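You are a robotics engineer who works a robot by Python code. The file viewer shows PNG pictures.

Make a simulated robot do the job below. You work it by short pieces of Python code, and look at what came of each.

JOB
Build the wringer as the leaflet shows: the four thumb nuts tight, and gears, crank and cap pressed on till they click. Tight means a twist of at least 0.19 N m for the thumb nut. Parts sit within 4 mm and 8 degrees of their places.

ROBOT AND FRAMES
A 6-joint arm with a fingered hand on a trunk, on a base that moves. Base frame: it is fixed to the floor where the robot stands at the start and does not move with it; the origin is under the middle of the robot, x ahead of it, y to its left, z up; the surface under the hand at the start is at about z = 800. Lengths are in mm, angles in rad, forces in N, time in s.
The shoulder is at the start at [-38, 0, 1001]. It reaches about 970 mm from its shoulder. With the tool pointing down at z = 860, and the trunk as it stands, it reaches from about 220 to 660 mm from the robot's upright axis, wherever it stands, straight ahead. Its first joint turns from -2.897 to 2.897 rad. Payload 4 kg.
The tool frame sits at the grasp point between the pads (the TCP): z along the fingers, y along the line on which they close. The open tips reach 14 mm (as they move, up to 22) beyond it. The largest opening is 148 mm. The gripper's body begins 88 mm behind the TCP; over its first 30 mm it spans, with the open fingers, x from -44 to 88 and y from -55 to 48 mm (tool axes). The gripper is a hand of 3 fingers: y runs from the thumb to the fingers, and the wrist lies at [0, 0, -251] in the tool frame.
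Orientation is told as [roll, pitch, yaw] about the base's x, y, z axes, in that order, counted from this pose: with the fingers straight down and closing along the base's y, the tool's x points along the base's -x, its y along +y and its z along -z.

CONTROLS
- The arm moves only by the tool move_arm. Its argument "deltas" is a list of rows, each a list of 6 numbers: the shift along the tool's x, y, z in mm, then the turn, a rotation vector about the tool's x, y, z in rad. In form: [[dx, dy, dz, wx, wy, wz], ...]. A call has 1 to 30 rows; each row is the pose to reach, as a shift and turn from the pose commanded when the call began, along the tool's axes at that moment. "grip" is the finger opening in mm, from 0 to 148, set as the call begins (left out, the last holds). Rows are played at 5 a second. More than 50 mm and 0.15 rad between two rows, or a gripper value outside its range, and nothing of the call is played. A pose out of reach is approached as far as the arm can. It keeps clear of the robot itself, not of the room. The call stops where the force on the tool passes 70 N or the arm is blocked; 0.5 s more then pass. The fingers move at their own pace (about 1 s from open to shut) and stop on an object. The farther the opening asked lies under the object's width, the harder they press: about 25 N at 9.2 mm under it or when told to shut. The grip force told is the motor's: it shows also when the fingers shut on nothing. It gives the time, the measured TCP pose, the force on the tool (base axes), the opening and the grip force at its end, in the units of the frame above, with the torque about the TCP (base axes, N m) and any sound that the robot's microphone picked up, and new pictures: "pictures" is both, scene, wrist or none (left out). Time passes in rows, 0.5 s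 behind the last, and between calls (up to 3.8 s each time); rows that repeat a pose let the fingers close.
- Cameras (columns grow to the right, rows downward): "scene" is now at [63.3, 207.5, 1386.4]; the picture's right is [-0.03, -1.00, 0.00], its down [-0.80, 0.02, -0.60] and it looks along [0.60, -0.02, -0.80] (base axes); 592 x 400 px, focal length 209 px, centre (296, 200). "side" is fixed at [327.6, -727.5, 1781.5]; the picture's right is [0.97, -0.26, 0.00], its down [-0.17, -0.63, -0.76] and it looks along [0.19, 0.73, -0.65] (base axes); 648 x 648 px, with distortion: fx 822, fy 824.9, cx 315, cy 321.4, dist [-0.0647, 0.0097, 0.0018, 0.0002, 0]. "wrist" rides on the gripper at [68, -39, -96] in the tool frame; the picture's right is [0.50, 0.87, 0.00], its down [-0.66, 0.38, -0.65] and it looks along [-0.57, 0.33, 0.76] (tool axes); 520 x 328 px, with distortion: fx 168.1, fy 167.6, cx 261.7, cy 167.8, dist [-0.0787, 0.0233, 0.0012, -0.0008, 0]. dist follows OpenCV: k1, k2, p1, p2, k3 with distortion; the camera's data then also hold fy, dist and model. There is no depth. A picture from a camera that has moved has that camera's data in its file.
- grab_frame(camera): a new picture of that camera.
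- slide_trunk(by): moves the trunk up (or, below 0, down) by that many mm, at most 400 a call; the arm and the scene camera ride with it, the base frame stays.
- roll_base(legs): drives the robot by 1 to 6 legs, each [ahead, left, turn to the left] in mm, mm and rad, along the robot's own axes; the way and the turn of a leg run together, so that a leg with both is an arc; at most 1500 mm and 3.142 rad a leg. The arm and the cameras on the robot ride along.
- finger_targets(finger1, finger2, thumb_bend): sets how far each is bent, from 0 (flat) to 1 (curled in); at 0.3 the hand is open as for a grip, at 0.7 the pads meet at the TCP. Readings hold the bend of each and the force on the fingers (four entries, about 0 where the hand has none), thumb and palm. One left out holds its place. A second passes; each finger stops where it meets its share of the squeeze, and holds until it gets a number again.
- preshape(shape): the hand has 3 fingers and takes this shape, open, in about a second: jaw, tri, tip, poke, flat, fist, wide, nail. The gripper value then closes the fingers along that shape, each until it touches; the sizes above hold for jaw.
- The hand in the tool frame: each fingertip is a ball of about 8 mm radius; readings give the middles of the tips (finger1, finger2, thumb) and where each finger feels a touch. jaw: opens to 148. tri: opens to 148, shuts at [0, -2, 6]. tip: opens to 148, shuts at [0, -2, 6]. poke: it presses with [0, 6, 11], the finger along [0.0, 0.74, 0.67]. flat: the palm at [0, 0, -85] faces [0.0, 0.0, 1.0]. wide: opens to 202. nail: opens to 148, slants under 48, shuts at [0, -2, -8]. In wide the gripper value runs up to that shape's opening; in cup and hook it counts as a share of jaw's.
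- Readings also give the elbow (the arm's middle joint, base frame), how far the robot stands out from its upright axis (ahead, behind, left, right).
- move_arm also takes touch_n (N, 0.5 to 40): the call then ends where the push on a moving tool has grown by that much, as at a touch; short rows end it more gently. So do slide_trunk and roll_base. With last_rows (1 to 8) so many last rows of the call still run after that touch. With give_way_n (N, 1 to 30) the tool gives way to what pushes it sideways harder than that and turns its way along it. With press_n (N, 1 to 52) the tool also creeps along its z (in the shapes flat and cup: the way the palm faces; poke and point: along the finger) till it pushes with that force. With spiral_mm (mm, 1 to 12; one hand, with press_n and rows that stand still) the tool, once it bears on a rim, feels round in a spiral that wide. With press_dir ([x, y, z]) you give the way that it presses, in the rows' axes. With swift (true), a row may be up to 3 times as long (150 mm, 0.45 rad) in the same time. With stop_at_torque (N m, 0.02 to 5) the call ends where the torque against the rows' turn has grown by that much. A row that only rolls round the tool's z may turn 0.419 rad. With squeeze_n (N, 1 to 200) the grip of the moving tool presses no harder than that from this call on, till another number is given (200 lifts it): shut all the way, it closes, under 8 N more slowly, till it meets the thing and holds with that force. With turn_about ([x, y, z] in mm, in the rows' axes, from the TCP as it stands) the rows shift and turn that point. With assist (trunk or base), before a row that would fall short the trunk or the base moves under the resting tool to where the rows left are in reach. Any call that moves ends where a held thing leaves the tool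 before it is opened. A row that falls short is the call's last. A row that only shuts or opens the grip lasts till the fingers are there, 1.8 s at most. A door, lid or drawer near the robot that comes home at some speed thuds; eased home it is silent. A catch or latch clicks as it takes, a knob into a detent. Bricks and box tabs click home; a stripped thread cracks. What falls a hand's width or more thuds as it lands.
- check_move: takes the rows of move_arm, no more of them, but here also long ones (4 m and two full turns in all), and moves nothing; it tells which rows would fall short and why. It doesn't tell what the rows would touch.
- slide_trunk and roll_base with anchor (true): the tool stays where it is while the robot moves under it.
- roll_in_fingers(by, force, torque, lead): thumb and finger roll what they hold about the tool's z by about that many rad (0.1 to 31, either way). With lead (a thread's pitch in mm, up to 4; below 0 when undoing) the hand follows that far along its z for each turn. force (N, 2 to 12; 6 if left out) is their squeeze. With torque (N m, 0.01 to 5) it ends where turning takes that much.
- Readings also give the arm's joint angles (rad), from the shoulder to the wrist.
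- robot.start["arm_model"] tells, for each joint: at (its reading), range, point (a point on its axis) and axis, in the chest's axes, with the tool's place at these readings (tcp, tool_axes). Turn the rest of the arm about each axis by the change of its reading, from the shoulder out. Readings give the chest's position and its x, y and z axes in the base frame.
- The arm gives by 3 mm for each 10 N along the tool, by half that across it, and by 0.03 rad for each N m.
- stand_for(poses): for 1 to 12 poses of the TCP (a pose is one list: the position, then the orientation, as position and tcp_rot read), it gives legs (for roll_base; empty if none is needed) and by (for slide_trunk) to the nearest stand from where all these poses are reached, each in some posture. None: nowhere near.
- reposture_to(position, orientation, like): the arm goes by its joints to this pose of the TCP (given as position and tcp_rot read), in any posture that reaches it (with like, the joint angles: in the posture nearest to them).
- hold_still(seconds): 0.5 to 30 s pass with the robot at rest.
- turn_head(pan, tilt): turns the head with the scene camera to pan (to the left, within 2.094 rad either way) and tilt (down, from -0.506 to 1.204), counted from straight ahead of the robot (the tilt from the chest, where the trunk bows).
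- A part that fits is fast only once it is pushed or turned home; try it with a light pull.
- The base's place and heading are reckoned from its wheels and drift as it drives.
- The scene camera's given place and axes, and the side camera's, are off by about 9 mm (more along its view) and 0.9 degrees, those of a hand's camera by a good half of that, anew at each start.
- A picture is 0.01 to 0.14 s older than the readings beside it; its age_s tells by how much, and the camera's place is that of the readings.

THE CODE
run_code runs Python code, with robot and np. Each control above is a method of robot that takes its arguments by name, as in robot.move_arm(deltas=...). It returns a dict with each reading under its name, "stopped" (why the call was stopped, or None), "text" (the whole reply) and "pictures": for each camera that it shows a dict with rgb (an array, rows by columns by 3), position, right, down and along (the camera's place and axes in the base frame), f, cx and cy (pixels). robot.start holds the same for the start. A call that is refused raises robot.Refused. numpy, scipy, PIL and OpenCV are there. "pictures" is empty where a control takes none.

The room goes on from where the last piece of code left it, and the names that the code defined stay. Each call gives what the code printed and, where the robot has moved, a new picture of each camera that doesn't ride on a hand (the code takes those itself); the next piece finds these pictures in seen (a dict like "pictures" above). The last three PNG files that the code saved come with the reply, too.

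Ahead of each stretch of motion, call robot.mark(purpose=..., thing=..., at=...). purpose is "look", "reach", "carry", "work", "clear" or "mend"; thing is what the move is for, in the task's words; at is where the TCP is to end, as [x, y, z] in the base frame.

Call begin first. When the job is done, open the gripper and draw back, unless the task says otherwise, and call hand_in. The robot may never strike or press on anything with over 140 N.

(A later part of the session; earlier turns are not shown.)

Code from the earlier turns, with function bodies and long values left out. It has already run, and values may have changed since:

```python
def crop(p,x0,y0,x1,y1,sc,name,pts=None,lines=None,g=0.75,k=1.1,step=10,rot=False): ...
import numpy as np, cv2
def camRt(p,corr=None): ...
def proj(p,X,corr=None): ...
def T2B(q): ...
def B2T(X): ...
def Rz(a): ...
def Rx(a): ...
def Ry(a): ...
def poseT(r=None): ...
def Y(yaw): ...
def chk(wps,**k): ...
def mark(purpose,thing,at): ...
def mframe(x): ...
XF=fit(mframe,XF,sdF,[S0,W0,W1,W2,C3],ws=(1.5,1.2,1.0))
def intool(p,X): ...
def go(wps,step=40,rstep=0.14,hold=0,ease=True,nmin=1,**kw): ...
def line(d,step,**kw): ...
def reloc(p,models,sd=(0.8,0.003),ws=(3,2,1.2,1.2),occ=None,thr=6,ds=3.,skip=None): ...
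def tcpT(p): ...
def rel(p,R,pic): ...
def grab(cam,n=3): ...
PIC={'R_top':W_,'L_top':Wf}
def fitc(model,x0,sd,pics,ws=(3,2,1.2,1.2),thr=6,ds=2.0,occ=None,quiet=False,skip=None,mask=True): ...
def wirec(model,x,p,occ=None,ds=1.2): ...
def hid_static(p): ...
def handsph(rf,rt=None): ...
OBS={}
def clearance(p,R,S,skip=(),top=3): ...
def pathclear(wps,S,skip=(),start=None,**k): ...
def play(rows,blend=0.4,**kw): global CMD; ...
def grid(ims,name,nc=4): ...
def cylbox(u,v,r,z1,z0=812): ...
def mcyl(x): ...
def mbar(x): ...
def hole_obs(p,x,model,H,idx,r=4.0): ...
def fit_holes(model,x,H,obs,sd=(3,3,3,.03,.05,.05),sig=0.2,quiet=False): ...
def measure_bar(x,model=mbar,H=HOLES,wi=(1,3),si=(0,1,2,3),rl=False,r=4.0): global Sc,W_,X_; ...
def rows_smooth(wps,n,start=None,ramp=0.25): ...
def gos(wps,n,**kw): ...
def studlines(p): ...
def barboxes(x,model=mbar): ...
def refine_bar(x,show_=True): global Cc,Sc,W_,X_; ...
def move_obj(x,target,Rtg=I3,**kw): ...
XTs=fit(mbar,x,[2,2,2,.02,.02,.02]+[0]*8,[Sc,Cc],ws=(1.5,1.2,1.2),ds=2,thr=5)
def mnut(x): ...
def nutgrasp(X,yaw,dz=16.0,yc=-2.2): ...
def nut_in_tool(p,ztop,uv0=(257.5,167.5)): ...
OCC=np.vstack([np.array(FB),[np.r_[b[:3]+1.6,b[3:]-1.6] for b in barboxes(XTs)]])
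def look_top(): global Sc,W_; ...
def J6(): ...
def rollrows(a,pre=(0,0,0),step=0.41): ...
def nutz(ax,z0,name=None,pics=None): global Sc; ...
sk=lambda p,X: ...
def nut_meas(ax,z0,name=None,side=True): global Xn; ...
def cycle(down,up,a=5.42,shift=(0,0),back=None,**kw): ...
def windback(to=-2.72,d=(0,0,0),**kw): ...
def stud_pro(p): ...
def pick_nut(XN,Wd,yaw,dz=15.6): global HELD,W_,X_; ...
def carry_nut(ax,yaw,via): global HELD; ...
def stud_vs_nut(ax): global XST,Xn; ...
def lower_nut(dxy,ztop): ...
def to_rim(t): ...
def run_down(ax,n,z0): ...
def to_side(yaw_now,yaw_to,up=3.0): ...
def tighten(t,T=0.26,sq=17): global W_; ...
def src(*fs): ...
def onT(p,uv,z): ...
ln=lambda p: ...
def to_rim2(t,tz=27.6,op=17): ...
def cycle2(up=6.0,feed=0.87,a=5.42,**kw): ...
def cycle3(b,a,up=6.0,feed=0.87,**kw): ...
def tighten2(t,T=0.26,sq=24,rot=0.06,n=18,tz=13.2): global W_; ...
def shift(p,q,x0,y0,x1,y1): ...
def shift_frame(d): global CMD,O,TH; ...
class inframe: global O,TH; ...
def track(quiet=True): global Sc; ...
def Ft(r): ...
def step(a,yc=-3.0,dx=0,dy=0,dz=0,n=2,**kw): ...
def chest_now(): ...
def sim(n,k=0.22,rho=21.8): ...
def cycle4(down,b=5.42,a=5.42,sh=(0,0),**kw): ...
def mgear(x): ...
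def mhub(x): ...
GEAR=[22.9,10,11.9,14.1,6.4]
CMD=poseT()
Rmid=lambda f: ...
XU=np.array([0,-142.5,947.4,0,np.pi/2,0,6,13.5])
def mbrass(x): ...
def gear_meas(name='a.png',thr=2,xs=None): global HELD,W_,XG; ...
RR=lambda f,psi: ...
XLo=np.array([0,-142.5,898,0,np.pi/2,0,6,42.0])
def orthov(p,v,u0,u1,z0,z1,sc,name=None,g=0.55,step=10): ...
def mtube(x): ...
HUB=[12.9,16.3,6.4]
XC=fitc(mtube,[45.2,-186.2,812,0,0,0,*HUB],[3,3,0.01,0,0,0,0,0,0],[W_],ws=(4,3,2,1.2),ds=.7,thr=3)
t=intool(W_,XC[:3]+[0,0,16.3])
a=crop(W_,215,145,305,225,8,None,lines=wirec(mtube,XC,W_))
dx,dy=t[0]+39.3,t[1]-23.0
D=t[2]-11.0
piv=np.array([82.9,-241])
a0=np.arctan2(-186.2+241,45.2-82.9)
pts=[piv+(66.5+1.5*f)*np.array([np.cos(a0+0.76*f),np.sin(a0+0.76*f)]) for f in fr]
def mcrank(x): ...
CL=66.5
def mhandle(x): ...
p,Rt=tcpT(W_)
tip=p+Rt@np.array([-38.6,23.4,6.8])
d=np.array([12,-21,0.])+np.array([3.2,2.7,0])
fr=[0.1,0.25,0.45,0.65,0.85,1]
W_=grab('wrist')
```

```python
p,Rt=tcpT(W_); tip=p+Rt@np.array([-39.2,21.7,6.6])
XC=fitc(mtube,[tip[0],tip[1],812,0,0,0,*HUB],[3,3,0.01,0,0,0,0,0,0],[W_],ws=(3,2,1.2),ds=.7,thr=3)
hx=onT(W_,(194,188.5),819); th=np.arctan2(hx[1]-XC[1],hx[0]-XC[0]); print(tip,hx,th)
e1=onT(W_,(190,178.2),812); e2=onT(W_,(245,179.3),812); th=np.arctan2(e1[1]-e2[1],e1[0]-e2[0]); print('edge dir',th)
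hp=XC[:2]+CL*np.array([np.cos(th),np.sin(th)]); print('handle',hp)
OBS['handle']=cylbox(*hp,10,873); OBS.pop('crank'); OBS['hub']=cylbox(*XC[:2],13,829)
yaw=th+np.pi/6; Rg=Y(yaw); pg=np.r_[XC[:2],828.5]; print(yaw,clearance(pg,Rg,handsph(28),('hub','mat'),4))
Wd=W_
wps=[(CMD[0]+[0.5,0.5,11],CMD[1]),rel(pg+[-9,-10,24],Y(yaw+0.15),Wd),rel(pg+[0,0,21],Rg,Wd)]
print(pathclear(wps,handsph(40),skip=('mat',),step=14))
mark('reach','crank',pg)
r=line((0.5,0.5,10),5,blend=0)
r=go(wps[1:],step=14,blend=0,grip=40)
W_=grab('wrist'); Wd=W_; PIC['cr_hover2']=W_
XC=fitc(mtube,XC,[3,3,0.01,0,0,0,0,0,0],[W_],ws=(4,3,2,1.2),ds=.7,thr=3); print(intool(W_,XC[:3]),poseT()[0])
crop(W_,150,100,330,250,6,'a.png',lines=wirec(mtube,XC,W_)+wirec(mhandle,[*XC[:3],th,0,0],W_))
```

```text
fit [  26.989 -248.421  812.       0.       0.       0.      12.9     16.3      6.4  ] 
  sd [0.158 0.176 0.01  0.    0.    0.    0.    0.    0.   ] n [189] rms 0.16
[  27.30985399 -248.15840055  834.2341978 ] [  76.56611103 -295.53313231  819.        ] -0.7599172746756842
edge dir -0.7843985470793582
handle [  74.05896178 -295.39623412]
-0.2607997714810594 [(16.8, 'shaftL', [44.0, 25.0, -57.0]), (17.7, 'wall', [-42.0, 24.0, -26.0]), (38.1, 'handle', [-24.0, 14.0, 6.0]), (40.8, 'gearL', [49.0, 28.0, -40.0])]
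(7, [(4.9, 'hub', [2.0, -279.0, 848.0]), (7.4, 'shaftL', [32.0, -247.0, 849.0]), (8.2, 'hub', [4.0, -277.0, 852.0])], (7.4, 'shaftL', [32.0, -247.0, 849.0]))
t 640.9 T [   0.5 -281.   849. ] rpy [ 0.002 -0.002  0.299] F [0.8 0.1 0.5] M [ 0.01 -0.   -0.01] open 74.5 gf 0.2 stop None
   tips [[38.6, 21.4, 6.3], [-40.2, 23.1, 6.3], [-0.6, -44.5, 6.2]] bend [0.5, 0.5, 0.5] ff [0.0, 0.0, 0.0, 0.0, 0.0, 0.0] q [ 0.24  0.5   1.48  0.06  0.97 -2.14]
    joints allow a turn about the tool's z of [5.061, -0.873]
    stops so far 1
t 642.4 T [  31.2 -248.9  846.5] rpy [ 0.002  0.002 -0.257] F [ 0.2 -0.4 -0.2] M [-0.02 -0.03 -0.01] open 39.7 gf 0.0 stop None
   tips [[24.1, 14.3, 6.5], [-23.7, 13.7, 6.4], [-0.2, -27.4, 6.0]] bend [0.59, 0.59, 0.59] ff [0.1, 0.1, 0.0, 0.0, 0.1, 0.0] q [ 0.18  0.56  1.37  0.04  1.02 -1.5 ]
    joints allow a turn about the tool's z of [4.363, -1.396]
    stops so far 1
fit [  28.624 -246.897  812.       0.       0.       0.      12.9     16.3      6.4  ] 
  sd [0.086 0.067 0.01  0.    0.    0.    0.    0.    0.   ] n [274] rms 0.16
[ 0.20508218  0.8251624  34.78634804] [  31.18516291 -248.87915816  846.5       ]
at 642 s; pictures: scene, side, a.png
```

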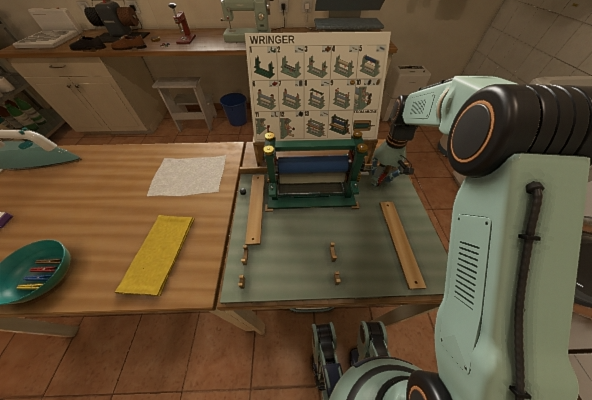

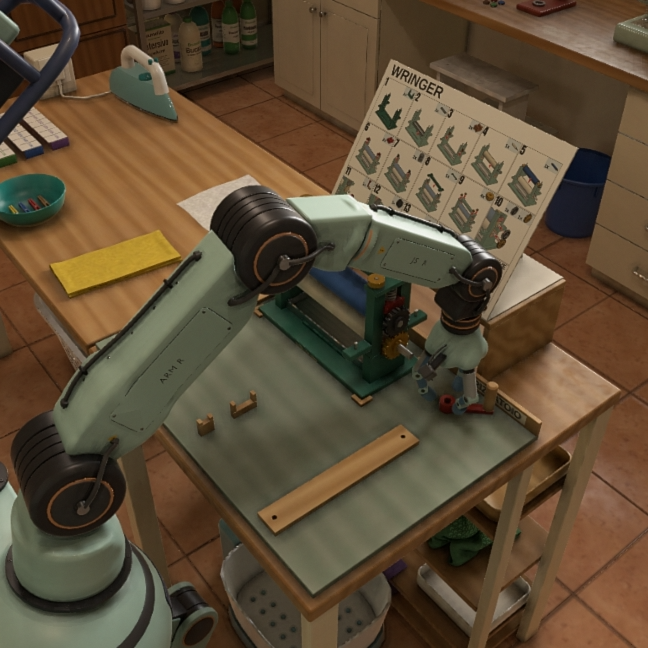

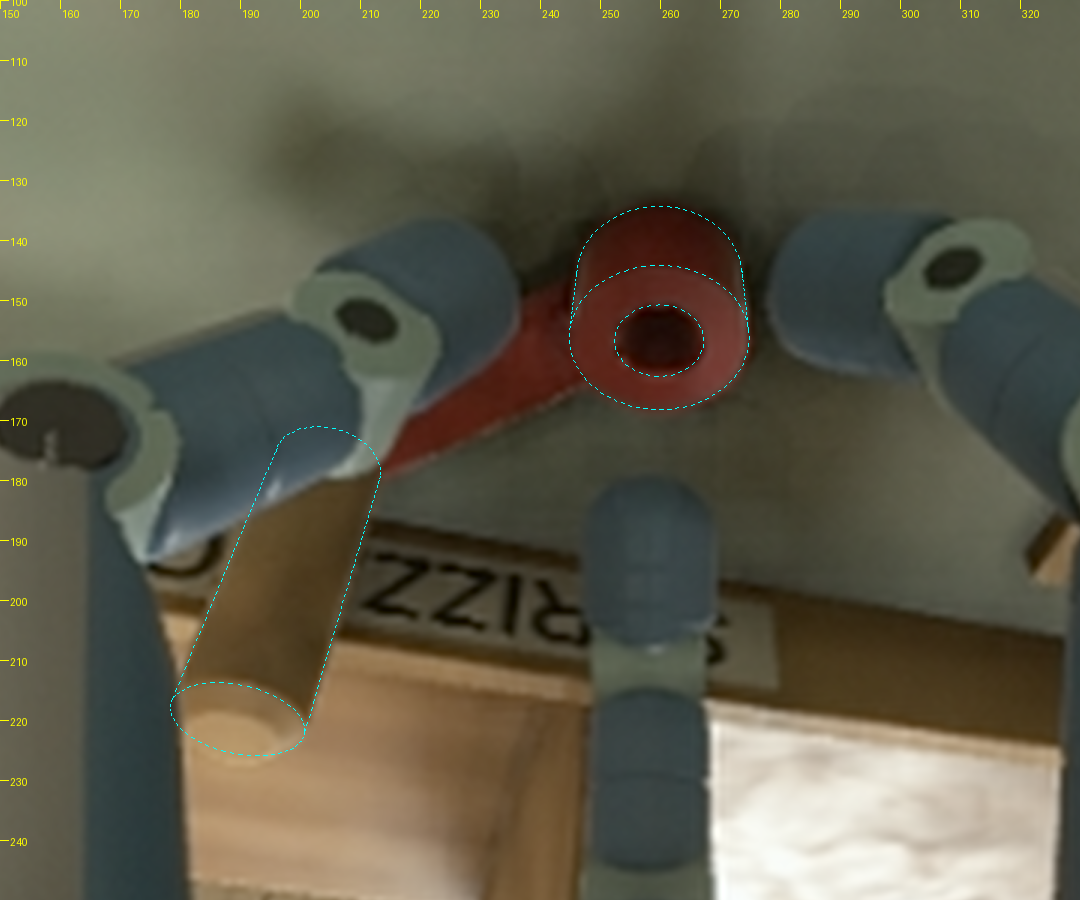

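```python
r=play([[0.3,0.8,d,0,0,0] for d in(5,10,14.5,17.5,18.8)],touch_n=3,blend=0)
r=play([[0,0,0,0,0,0]]*3,grip=4,squeeze_n=17,blend=0)
W_=grab('wrist'); PIC['cr_grip']=W_
def mcr(x):
    u,v,z,th,a,b=x[:6]
    return [(HUB[0],0,HUB[1]),(-HUB[2],0,HUB[1])],Rz(th)@Rx(a)@Ry(b),np.array([u,v,z])
XC=fitc(mtube,XC,[3,3,0.01,0,0,0,0,0,0],[W_],ws=(4,3,2,1.2),ds=.7,thr=3); print(intool(W_,XC[:3]))
XH=fitc(mhandle,[*XC[:3],th,0,0],[0,0,0,0.05,0.0,0.0],[W_],ws=(4,3,2,1.2),ds=1,thr=3)
crop(W_,150,110,330,260,6,'a.png',lines=wirec(mtube,XC,W_)+wirec(mhandle,XH,W_))
```

```text
t 643.7 T [  31.2 -248.4  828.8] rpy [ 0.002  0.002 -0.255] F [ 0.6 -0.7  0.2] M [ 0.02 -0.01  0.02] open 40.6 gf 0.0 stop None
   tips [[24.1, 14.3, 6.5], [-23.7, 13.7, 6.4], [-0.2, -27.4, 6.0]] bend [0.59, 0.59, 0.59] ff [0.1, 0.1, 0.0, 0.0, 0.0, 0.1] q [ 0.17  0.58  1.38  0.04  0.98 -1.5 ]
    joints allow a turn about the tool's z of [4.363, -1.396]
    stops so far 1
t 645.5 T [  31.2 -248.4  828.7] rpy [ 0.002  0.002 -0.255] F [-0.  -0.1  0.3] M [-0.01  0.02  0.01] open 22.2 gf 17.3 stop None
   tips [[17.1, 9.0, 5.2], [-16.0, 9.3, 5.1], [0.2, -16.4, 5.5]] bend [0.65, 0.65, 0.65] ff [14.2, 14.1, 0.0, 0.1, 14.2, 0.0] q [ 0.17  0.58  1.38  0.04  0.98 -1.51]
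    mean force [0.29, -0.05, 0.09]
    touch [[12.2, 8.6, 4.5], [-10.9, 7.7, 5.1], [0.2, -10.9, 5.4]]
    joints allow a turn about the tool's z of [4.363, -1.396]
    stops so far 1
fit [  29.06  -246.063  812.       0.       0.       0.      12.9     16.3      6.4  ] 
  sd [0.081 0.091 0.01  0.    0.    0.    0.    0.    0.   ] n [149] rms 0.17
[-0.27333226  1.49588551 17.11955705]
fit [  29.06  -246.063  812.      -0.794    0.       0.   ] 
  sd [0.    0.    0.    0.002 0.    0.   ] n [29] rms 0.21
at 646 s; pictures: scene, side, a.png
```

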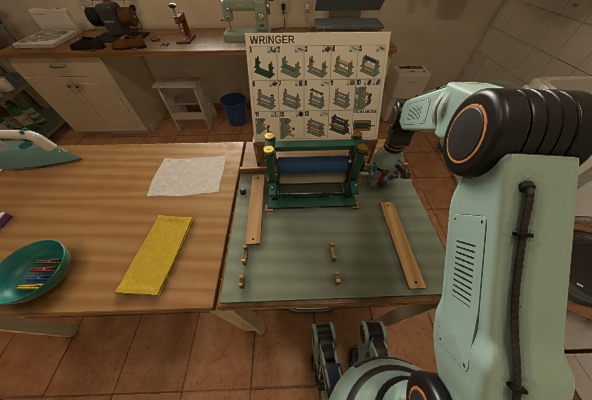

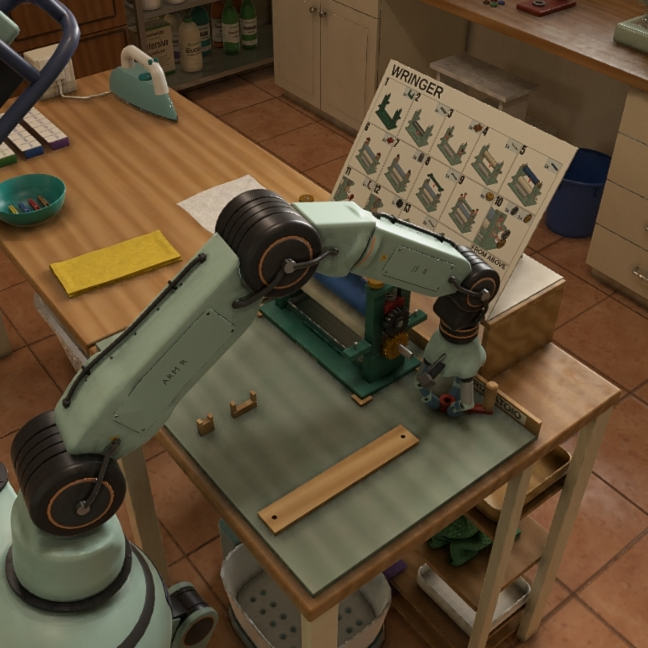

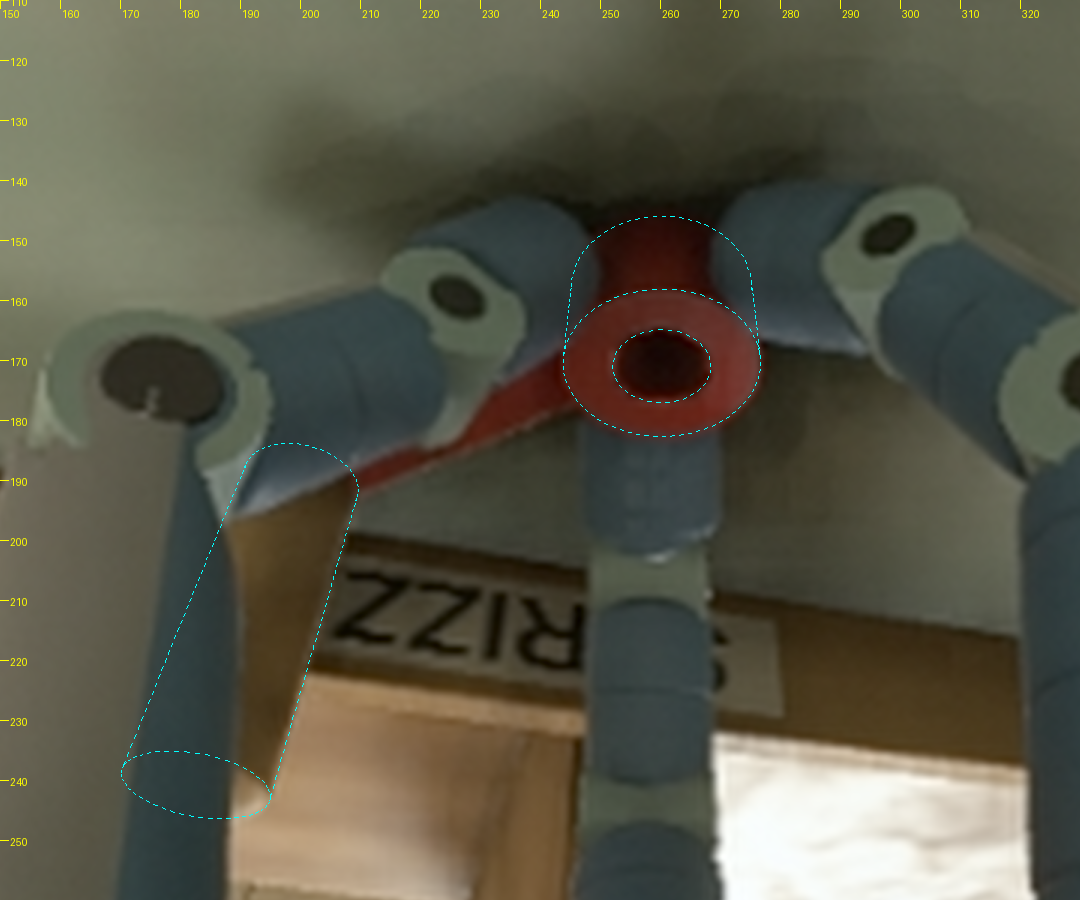

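```python
pW,RW=tcpT(W_); Rc_=Rz(XH[3]); HELD=(intool(W_,XC[:3]),RW.T@Rc_)
OBS.pop('hub'); OBS.pop('handle')
def cranksph():
    S=[[x,0,3.5,8] for x in range(15,72,8)]+[[CL,0,z,9.5] for z in range(10,55,8)]+[[0,0,8,10]]
    S=np.array(S,float); S[:,:3]=S[:,:3]@HELD[1].T+HELD[0]; return S
psi=-1.032; Rk=RR(1,psi); print((Rk@HELD[1]).round(3))
p0,R_0=CMD
wps=[(p0+[0,-2,20],R_0),([22,-256,880],RR(0.2,-0.55)),([10,-252,903],Rz(-0.02)@RR(0.6,-0.9)),([1,-228,904],Rz(-0.02)@RR(0.96,psi)),([-0.3,-210,901],Rk)]
print(pathclear(wps,handsph(17),step=24,rstep=0.12)); print(pathclear(wps[1:],cranksph(),step=24,rstep=0.12,start=wps[0])); chk(wps,step=24,rstep=0.12,start=CMD)
mark('carry','crank',[0,-200,901])
r=go(wps,step=24,rstep=0.12)
W_=grab('wrist'); PIC['cr_shaft']=W_
reloc(W_,[mframe(XF),mbar(XTs)],sd=(2,0.004),ws=(4,3,2,1.2,1.2),skip=hid_static(W_),occ=OCC)
crop(W_,0,0,520,328,2,'b.png')
a=crop(PIC['cr_grip'],170,130,290,260,6,None); b=crop(W_,170,130,290,260,6,None); grid([a,b],'a.png')
```

```text
[[ 0.003  1.    -0.   ]
 [-0.002 -0.    -1.   ]
 [-1.     0.003  0.002]]
(18, [(11.0, 'shaftL', [-0.0, -210.0, 901.0]), (16.7, 'mat', [32.0, -247.0, 843.0]), (20.0, 'shaftL', [31.0, -250.0, 858.0])], (11.0, 'shaftL', [-0.0, -210.0, 901.0]))
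(17, [(4.2, 'shaftL', [-0.0, -210.0, 901.0]), (11.0, 'wall', [31.0, -250.0, 855.0]), (11.9, 'mat', [0.0, -219.0, 903.0])], (4.2, 'shaftL', [-0.0, -210.0, 901.0]))
18 every row is in reach
fingertips at the last pose, as now bent (base frame): [[730.0, 154.0, 919.0], [745.0, 161.0, 891.0], [717.0, 149.0, 892.0]]
t 649.5 T [  -1.  -210.3  900.8] rpy [ 1.568  1.035 -0.002] F [ 0.5 -0.3 -1.6] M [0.   0.   0.03] open 22.0 gf 16.6 stop None
   tips [[17.1, 9.0, 5.2], [-15.3, 10.0, 4.4], [0.2, -16.4, 5.5]] bend [0.65, 0.65, 0.65] ff [17.0, 16.7, 0.1, 0.1, 13.1, 0.0] q [ 0.5   1.    1.14  1.28  1.98 -1.37]
    touch [[12.1, 8.0, 5.5], [-11.3, 9.2, 4.8], [0.3, -11.5, 4.6]]
    joints allow a turn about the tool's z of [4.363, -1.571]
    stops so far 1
reloc n 1096 rms 0.36 dTCP [ 2.88 -0.35 -1.48] drot [ 0.     -0.0014  0.0052]
at 650 s; pictures: scene, side, b.png, a.png
```

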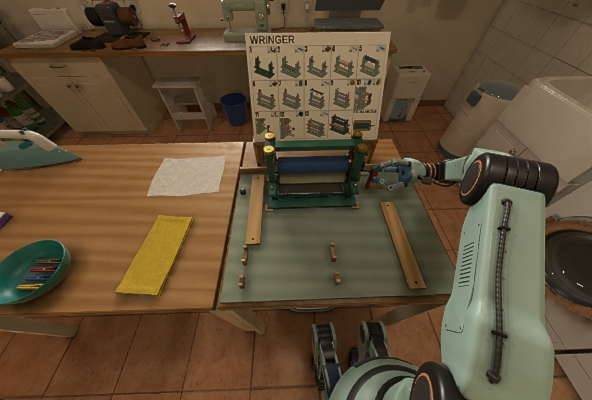

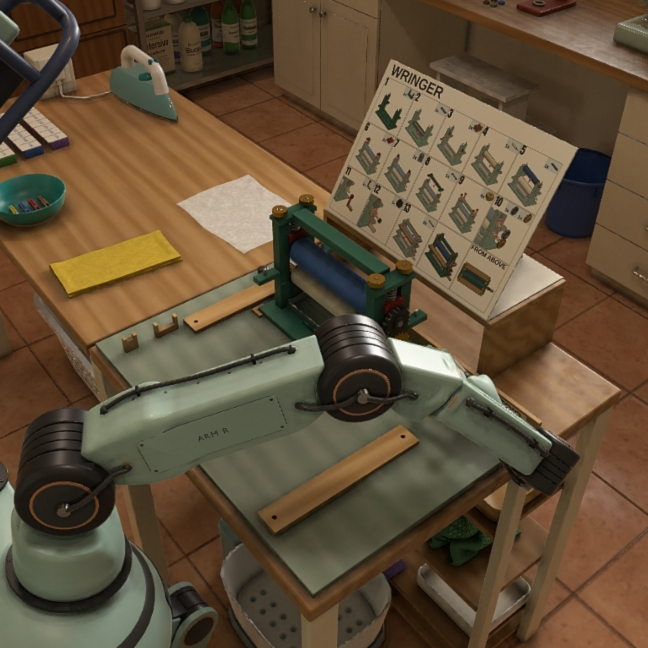

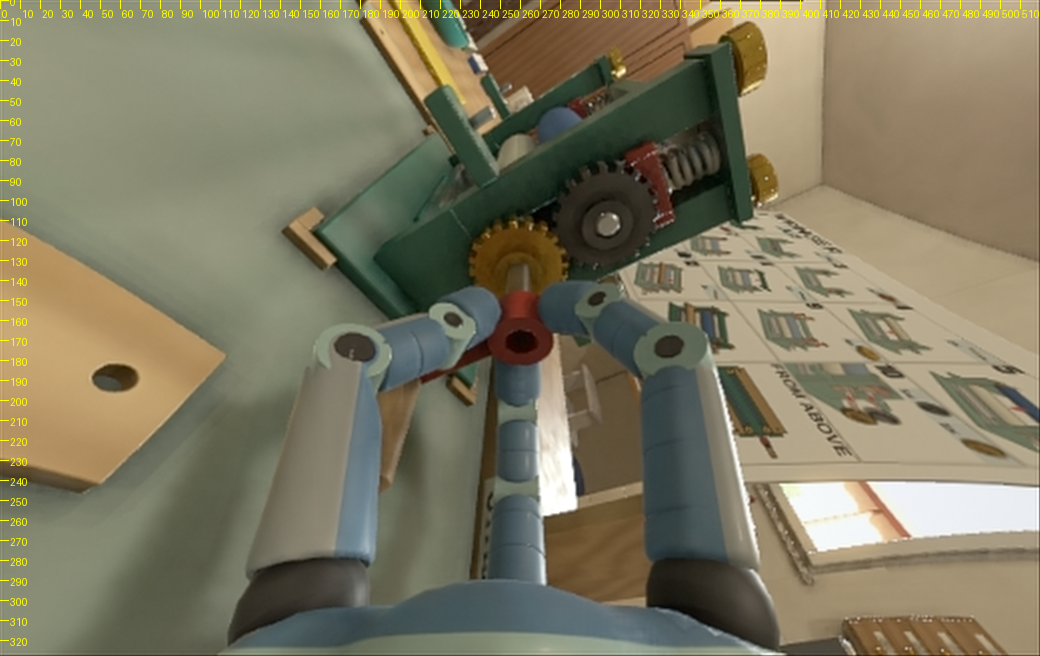

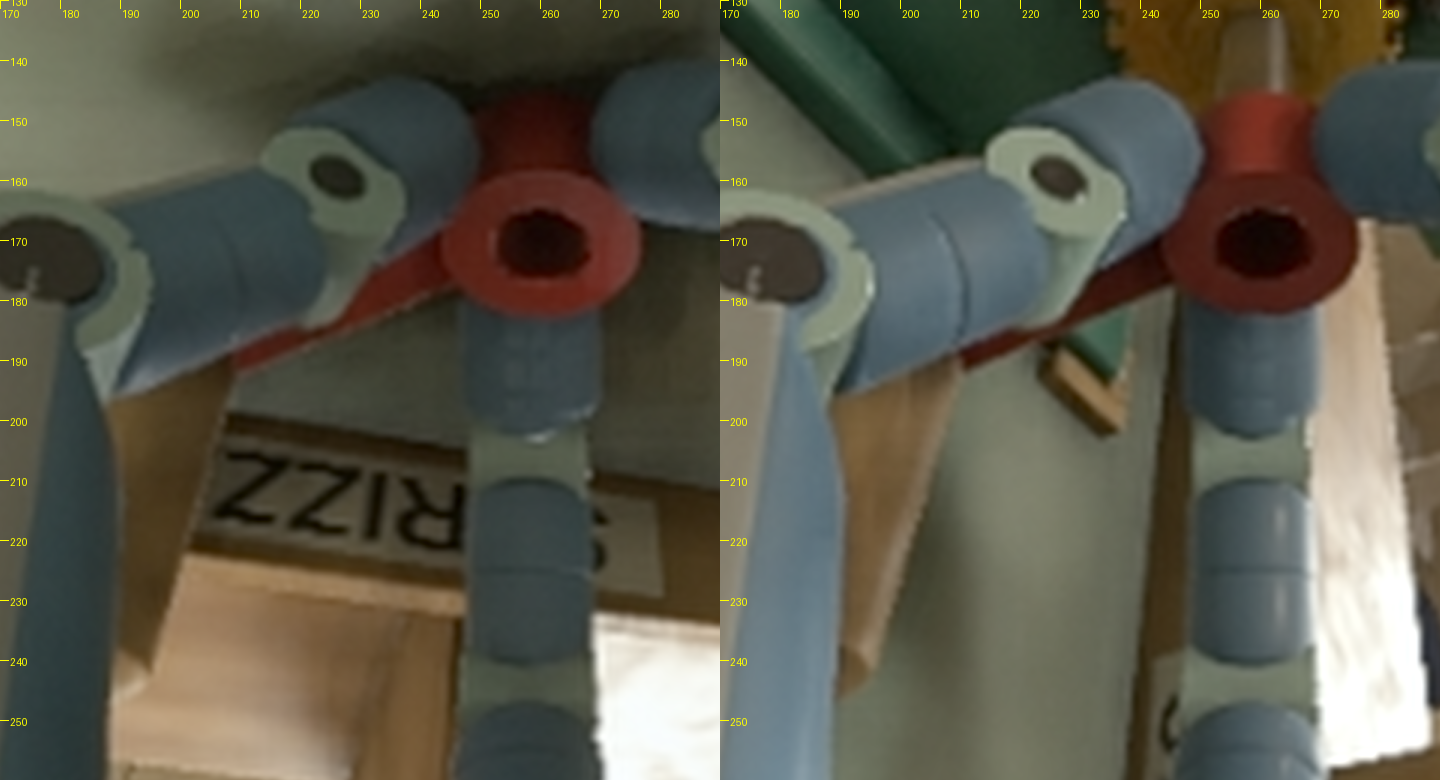

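```python
p,Rt=tcpT(W_); c0=p+Rt@HELD[0]; print('tcp',p.round(2),'c0',c0.round(2), 'XLo',np.round(XLo,2),'XU',np.round(XU,2), 'GEAR',GEAR)
XHb=fitc(mtube,np.r_[c0,0,np.pi/2,0,*HUB],[1.5,.5,1.5,0.02,0.02,0,0,0,0],[W_],ws=(3,2,1.5,1.2),ds=.7,thr=2,quiet=True)
print(XHb.round(3), intool(W_,XHb[:3]).round(2))
XGo=np.r_[1.2,-143,898.3,0,np.pi/2,0,*GEAR]
crop(W_,190,90,340,220,7,'a.png',g=0.5,lines=wirec(mtube,XHb,W_)+wirec(mcyl,XU,W_)+wirec(mcyl,XLo,W_))
crop(W_,190,90,340,220,7,'b.png',g=0.5)
crop(W_,0,0,520,328,2,'c.png',g=0.6)
```

```text
tcp [   0.93 -211.41  899.14] c0 [   2.26 -194.28  899.66] XLo [   0.9  -142.5   897.8     0.      1.57    0.      6.     42.  ] XU [  -0.2  -142.5   948.      0.      1.57    0.      6.     13.5 ] GEAR [22.9, 10, 11.9, 14.1, 6.4]
[   1.654 -194.576  900.331    0.024    1.589    0.      12.9     16.3      6.4  ] [ 0.62  1.32 16.83]
at 650 s; pictures: a.png, b.png, c.png
```

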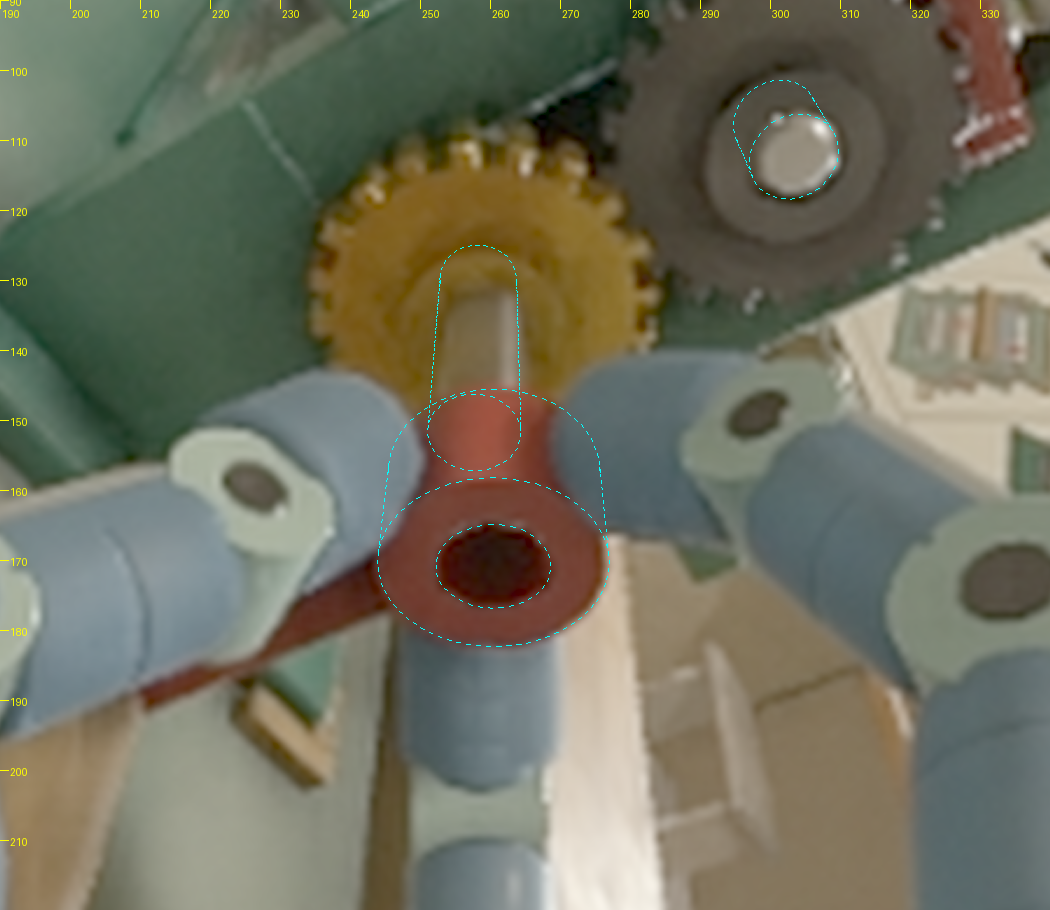

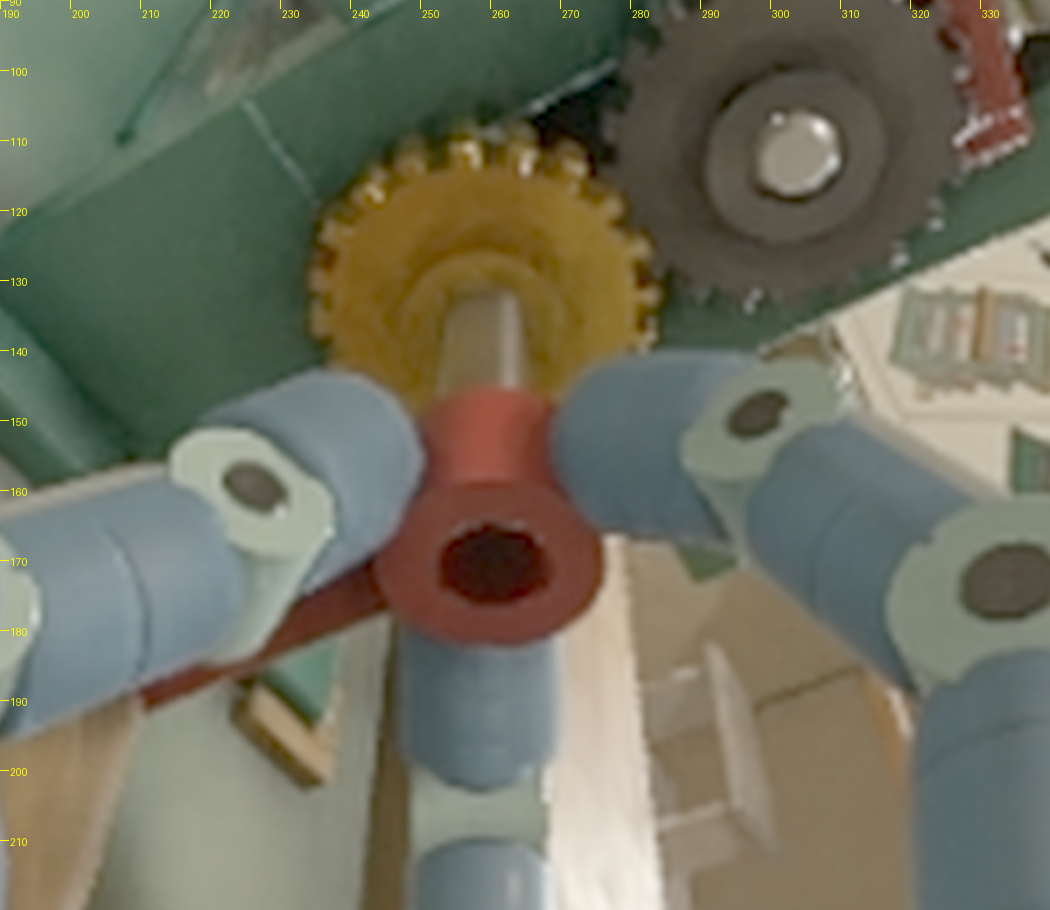

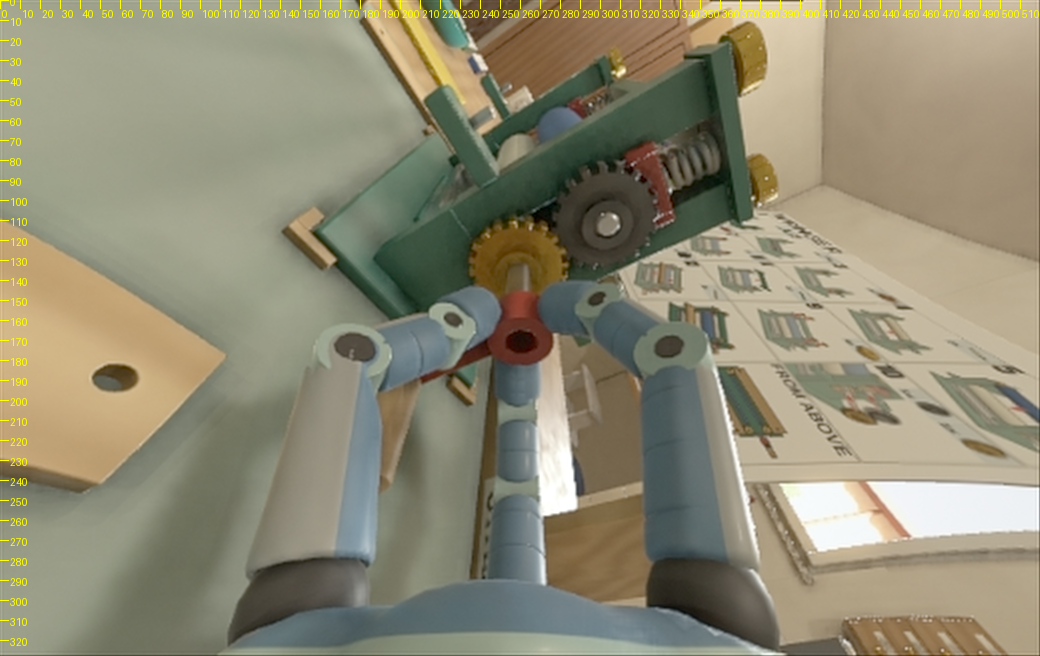

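```python
cam=B2T(camRt(W_)[1]); print('cam',cam.round(1))
hidhub=lambda X: proj(W_,T2B(X))[:,1]>143
XGo=fitc(mgear,np.r_[1.2,-143,898.3,0,np.pi/2,0,*GEAR],[1.5,.2,1.5,0.002,0.002,0,0,0,0,0,0],[W_],ws=(3,2,1.5,1.2),ds=.7,thr=2,quiet=True,skip=hidhub)
print(XGo.round(2))
XS_=fitc(mcyl,np.r_[1.2,-157,898.3,0,np.pi/2,0,6,28],[1.5,0,1.5,0.002,0.002,0,0.1,0],[W_],ws=(2,1.5,1.2),ds=.7,thr=2,quiet=True,skip=hidhub)
print(XS_.round(2))
XB_=fitc(mgear,np.r_[-0.2,-143,948,0,np.pi/2,0,*GEAR],[1.5,.2,1.5,0.002,0.002,0,0,0,0,0,0],[W_],ws=(3,2,1.5,1.2),ds=.7,thr=2,quiet=True)
print(XB_.round(2))
XHb2=fitc(mtube,np.r_[c0,0,np.pi/2,0,*HUB],[1.5,.3,1.5,0.002,0.002,0,0,0,0],[W_],ws=(3,2,1.5,1.2),ds=.7,thr=2,quiet=True); print(XHb2.round(2))
crop(W_,225,100,295,190,12,'a.png',g=0.5,lines=wirec(mtube,XHb2,W_)+wirec(mcyl,XS_,W_)+wirec(mgear,XGo,W_))
```

```text
cam [ -73.5 -309.3  943.5]
Traceback (most recent call last):
  File "code249", line 4, in <module>
    XGo=fitc(mgear,np.r_[1.2,-143,898.3,0,np.pi/2,0,*GEAR],[1.5,.2,1.5,0.002,0.002,0,0,0,0,0,0],[W_],ws=(3,2,1.5,1.2),ds=.7,thr=2,quiet=True,skip=hidhub)
TypeError: <lambda>() takes 1 positional argument but 2 were given
at 650 s; pictures: none, as the robot has not moved
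```

```python
def hidhub(a,b):
    X=a if isinstance(a,np.ndarray) else b
    if X.shape[1]==2: return X[:,1]>143
    return proj(W_,T2B(X))[:,1]>143
XGo=fitc(mgear,np.r_[1.2,-143,898.3,0,np.pi/2,0,*GEAR],[1.5,.2,1.5,0.002,0.002,0,0,0,0,0,0],[W_],ws=(3,2,1.5,1.2),ds=.7,thr=2,quiet=True,skip=hidhub)
print(XGo.round(2))
XS_=fitc(mcyl,np.r_[1.2,-157,898.3,0,np.pi/2,0,6,28],[1.5,0,1.5,0.002,0.002,0,0.1,0],[W_],ws=(2,1.5,1.2),ds=.7,thr=2,quiet=True,skip=hidhub)
print(XS_.round(2))
XB_=fitc(mgear,np.r_[-0.2,-143,948,0,np.pi/2,0,*GEAR],[1.5,.2,1.5,0.002,0.002,0,0,0,0,0,0],[W_],ws=(3,2,1.5,1.2),ds=.7,thr=2,quiet=True)
print(XB_.round(2))
XHb2=fitc(mtube,np.r_[c0,0,np.pi/2,0,*HUB],[1.5,.3,1.5,0.002,0.002,0,0,0,0],[W_],ws=(3,2,1.5,1.2),ds=.7,thr=2,quiet=True); print(XHb2.round(2))
crop(W_,225,100,295,190,12,'a.png',g=0.5,lines=wirec(mtube,XHb2,W_)+wirec(mcyl,XS_,W_)+wirec(mgear,XGo,W_))
```

```text
[   1.2  -143.    898.3     0.      1.57    0.     22.9    10.     11.9    14.1     6.4 ]
[   1.2  -157.    898.3     0.      1.57    0.      6.     28.  ]
[  -0.58 -143.14  947.8    -0.      1.57    0.     22.9    10.     11.9    14.1     6.4 ]
[   2.2  -194.23  899.92    0.      1.57    0.     12.9    16.3     6.4 ]
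at 650 s; pictures: a.png
```

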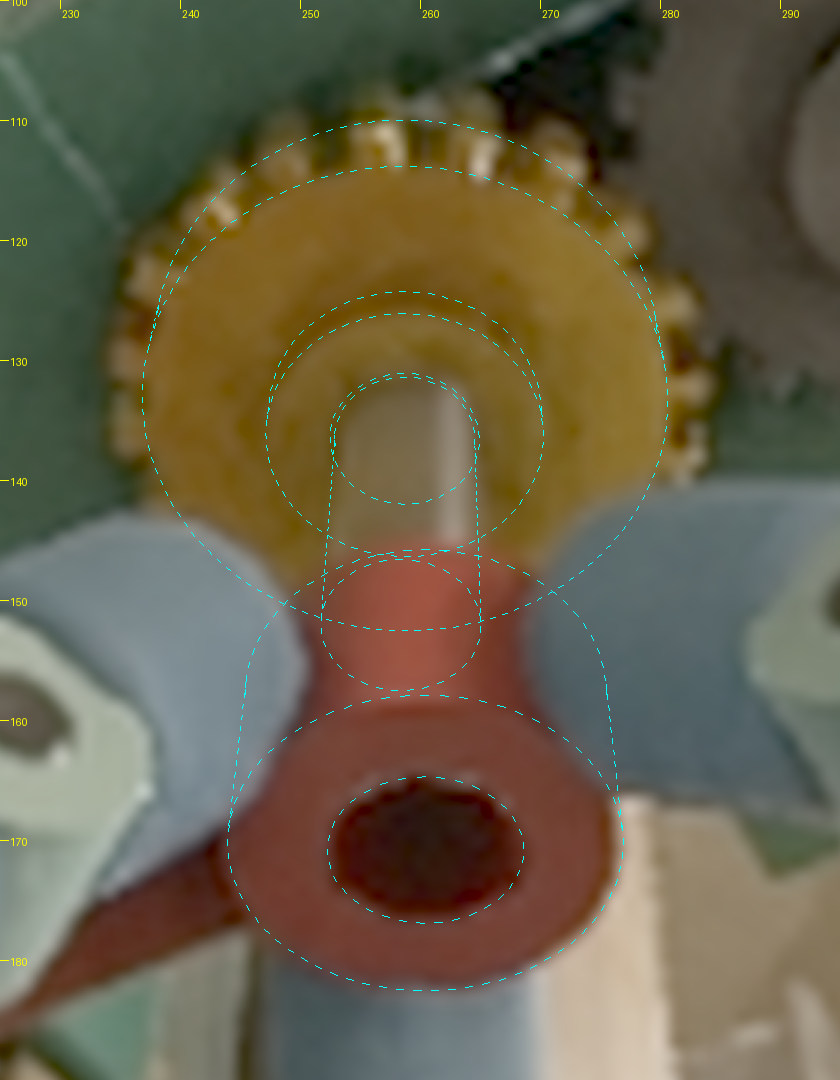

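```python
for k in OBS: print(k,np.round(OBS[k],0).ravel().tolist())
pe=CMD[0]+[-1,37.3,-1.4]
print(clearance(pe,CMD[1],handsph(21),skip=('shaftL',),top=4))
print(clearance(pe,CMD[1],cranksph(),skip=('shaftL',),top=4))
```

```text
frame0 [-68.0, -149.0, 811.0, 68.0, 149.0, 822.0]
frame1 [-39.0, -135.0, 822.0, 39.0, -115.0, 880.0]
frame2 [-33.0, -59.0, 822.0, -30.0, 59.0, 827.0]
frame3 [-39.0, -135.0, 880.0, -17.0, -115.0, 1011.0]
frame4 [-85.0, -134.0, 900.0, -39.0, -115.0, 910.0]
frame5 [17.0, -135.0, 880.0, 39.0, -115.0, 1011.0]
frame6 [39.0, -134.0, 900.0, 85.0, -115.0, 910.0]
frame7 [-39.0, 115.0, 822.0, 39.0, 135.0, 880.0]
frame8 [30.0, -59.0, 822.0, 33.0, 59.0, 827.0]
frame9 [-39.0, 115.0, 880.0, -17.0, 135.0, 1011.0]
frame10 [-85.0, 115.0, 900.0, -39.0, 134.0, 910.0]
frame11 [17.0, 115.0, 880.0, 39.0, 135.0, 1011.0]
frame12 [39.0, 115.0, 900.0, 85.0, 134.0, 910.0]
stud-1-1 [-31.0, -128.0, 1011.0, -25.0, -122.0, 1034.0]
peg-1-1 [-68, -128, 910, -62, -122, 923]
stud1-1 [25.0, -128.0, 1011.0, 31.0, -122.0, 1034.0]
peg1-1 [62, -128, 910, 68, -122, 923]
stud-11 [-31.0, 122.0, 1011.0, -25.0, 128.0, 1034.0]
peg-11 [-68, 122, 910, -62, 128, 923]
stud11 [25.0, 122.0, 1011.0, 31.0, 128.0, 1034.0]
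peg11 [62, 122, 910, 68, 128, 923]
mat [-370, -400, 790, 95, 270, 812]
wall [98, -380, 790, 110, 270, 840]
rollers [-22, -114, 873, 22, 114, 970]
boardL [-196.0, 167.0, 812.0, 85.0, 213.0, 820.0]
boardR [-337.0, -276.0, 812.0, -57.0, -231.0, 820.0]
n1 [-179.0, 229.0, 812.0, -154.0, 254.0, 824.0]
cap [-2.0, 231.0, 812.0, 17.0, 250.0, 824.0]
shaftL [-5, -186, 893, 7, -157, 905]
shaftU [-6, -156, 941, 6, -135, 954]
cradle1 [-258, -52, 812, -210, -38, 846]
cradle2 [-331, -52, 812, -283, -38, 846]
cradle3 [-258, 197, 812, -211, 209, 845]
cradle4 [-331, 198, 812, -283, 212, 846]
top0 [-14.0, -109.0, 1012.0, 15.0, 110.0, 1027.0]
top1 [-40.0, -139.0, 1012.0, 41.0, -110.0, 1019.0]
top2 [-40.0, 110.0, 1012.0, 41.0, 140.0, 1019.0]
nutFL [17.0, 113.0, 1019.0, 42.0, 138.0, 1034.0]
nutNL [-41.0, 113.0, 1019.0, -16.0, 138.0, 1034.0]
nutFR [17.0, -137.0, 1019.0, 42.0, -112.0, 1034.0]
nutNR [-41.0, -137.0, 1019.0, -16.0, -112.0, 1034.0]
gearU [-24.0, -157.0, 924.0, 24.0, -142.0, 972.0]
gearL [-24.0, -157.0, 874.0, 25.0, -142.0, 923.0]
[(1.3, 'gearL', [18.0, 10.0, 6.0]), (1.9, 'gearU', [18.0, 10.0, 6.0]), (13.4, 'shaftU', [23.0, 13.0, 1.0]), (23.8, 'frame3', [0.0, -21.0, 6.0])]
[(-5.8, 'gearL', [-13.0, -6.0, 14.0]), (4.2, 'frame0', [-61.0, -35.0, 14.0]), (9.0, 'mat', [-61.0, -35.0, 14.0]), (14.9, 'gearU', [-0.0, 2.0, 9.0])]
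at 650 s; pictures: none, as the robot has not moved
```

```python
mark('work','crank',CMD[0]+[-1,37.3,-1.4])
R=CMD[1]
rows=[np.r_[R.T@np.array(d),0,0,0] for d in [(-.6,2.5,-.9),(-1,5,-1.4),(-1,7.5,-1.4),(-1,10,-1.4),(-1,12.5,-1.4),(-1,15,-1.4),(-1,18,-1.4),(-1,21,-1.4)]]
r=play(rows,touch_n=8,pictures='wrist')
W_=r['pictures']['wrist']
crop(W_,190,90,340,220,7,'a.png',g=0.5)
```

```text
t 651.5 T [  -1.  -189.8  899.4] rpy [ 1.562  1.035 -0.007] F [ 0.3 -0.7 -2.7] M [-0.02 -0.04  0.01] open 22.5 gf 17.1 stop None
   tips [[16.6, 9.7, 5.4], [-15.3, 10.0, 4.4], [0.0, -15.3, 4.2]] bend [0.65, 0.65, 0.65] ff [16.6, 17.7, 0.0, 0.0, 13.5, 0.0] q [ 0.48  0.98  1.2   1.28  1.95 -1.4 ]
    touch [[11.3, 7.8, 4.8], [-11.1, 9.3, 4.8], [-0.1, -10.2, 5.6]]
    joints allow a turn about the tool's z of [4.363, -1.571]
    stops so far 1
at 651 s; pictures: scene, side, a.png
```

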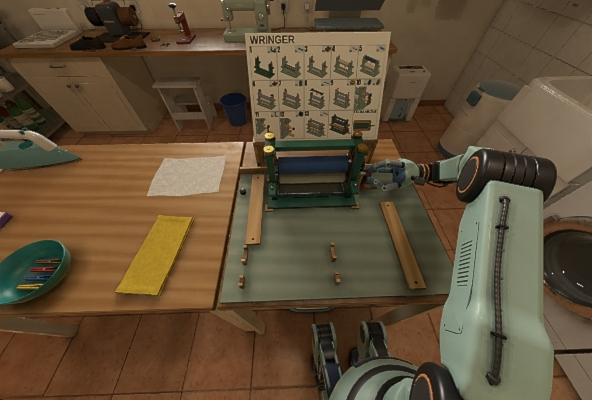

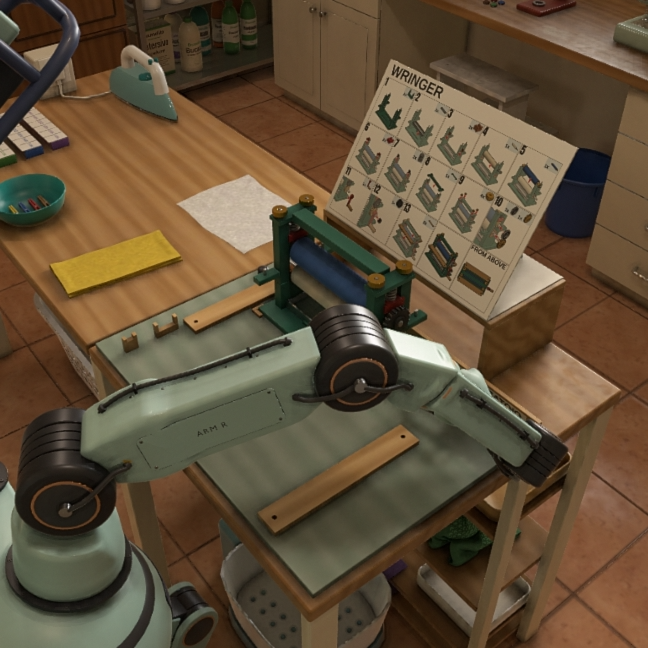

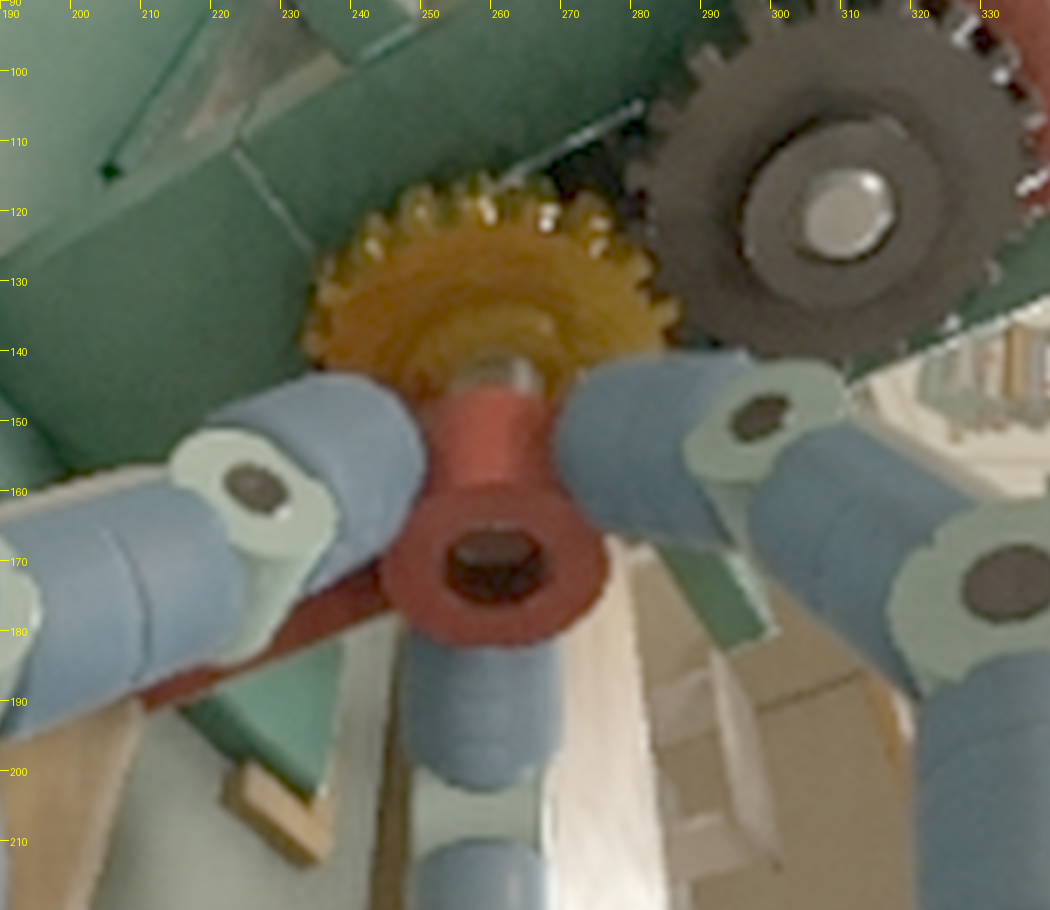

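```python
r=line([0,22,0],2.5,touch_n=9,pictures='wrist')
W_=r['pictures']['wrist']
crop(W_,190,90,340,220,7,'a.png',g=0.5)
```

```text
t 653.6 T [  -1.  -172.7  898.8] rpy [ 1.564  1.035 -0.009] F [-1.7 -8.6 -2.7] M [-0.03  0.01 -0.04] open 22.6 gf 16.8 stop None
   tips [[16.6, 9.7, 5.4], [-15.3, 10.0, 4.4], [0.0, -15.3, 4.2]] bend [0.65, 0.65, 0.65] ff [17.6, 18.0, 0.0, 0.0, 13.9, 0.0] q [ 0.45  0.96  1.25  1.29  1.92 -1.42]
    touch [[12.2, 7.7, 5.1], [-11.5, 8.5, 4.8], [1.6, -10.3, 5.1]]
    joints allow a turn about the tool's z of [4.363, -1.571]
    heard snap
    stops so far 1
at 654 s; pictures: scene, side, a.png
```

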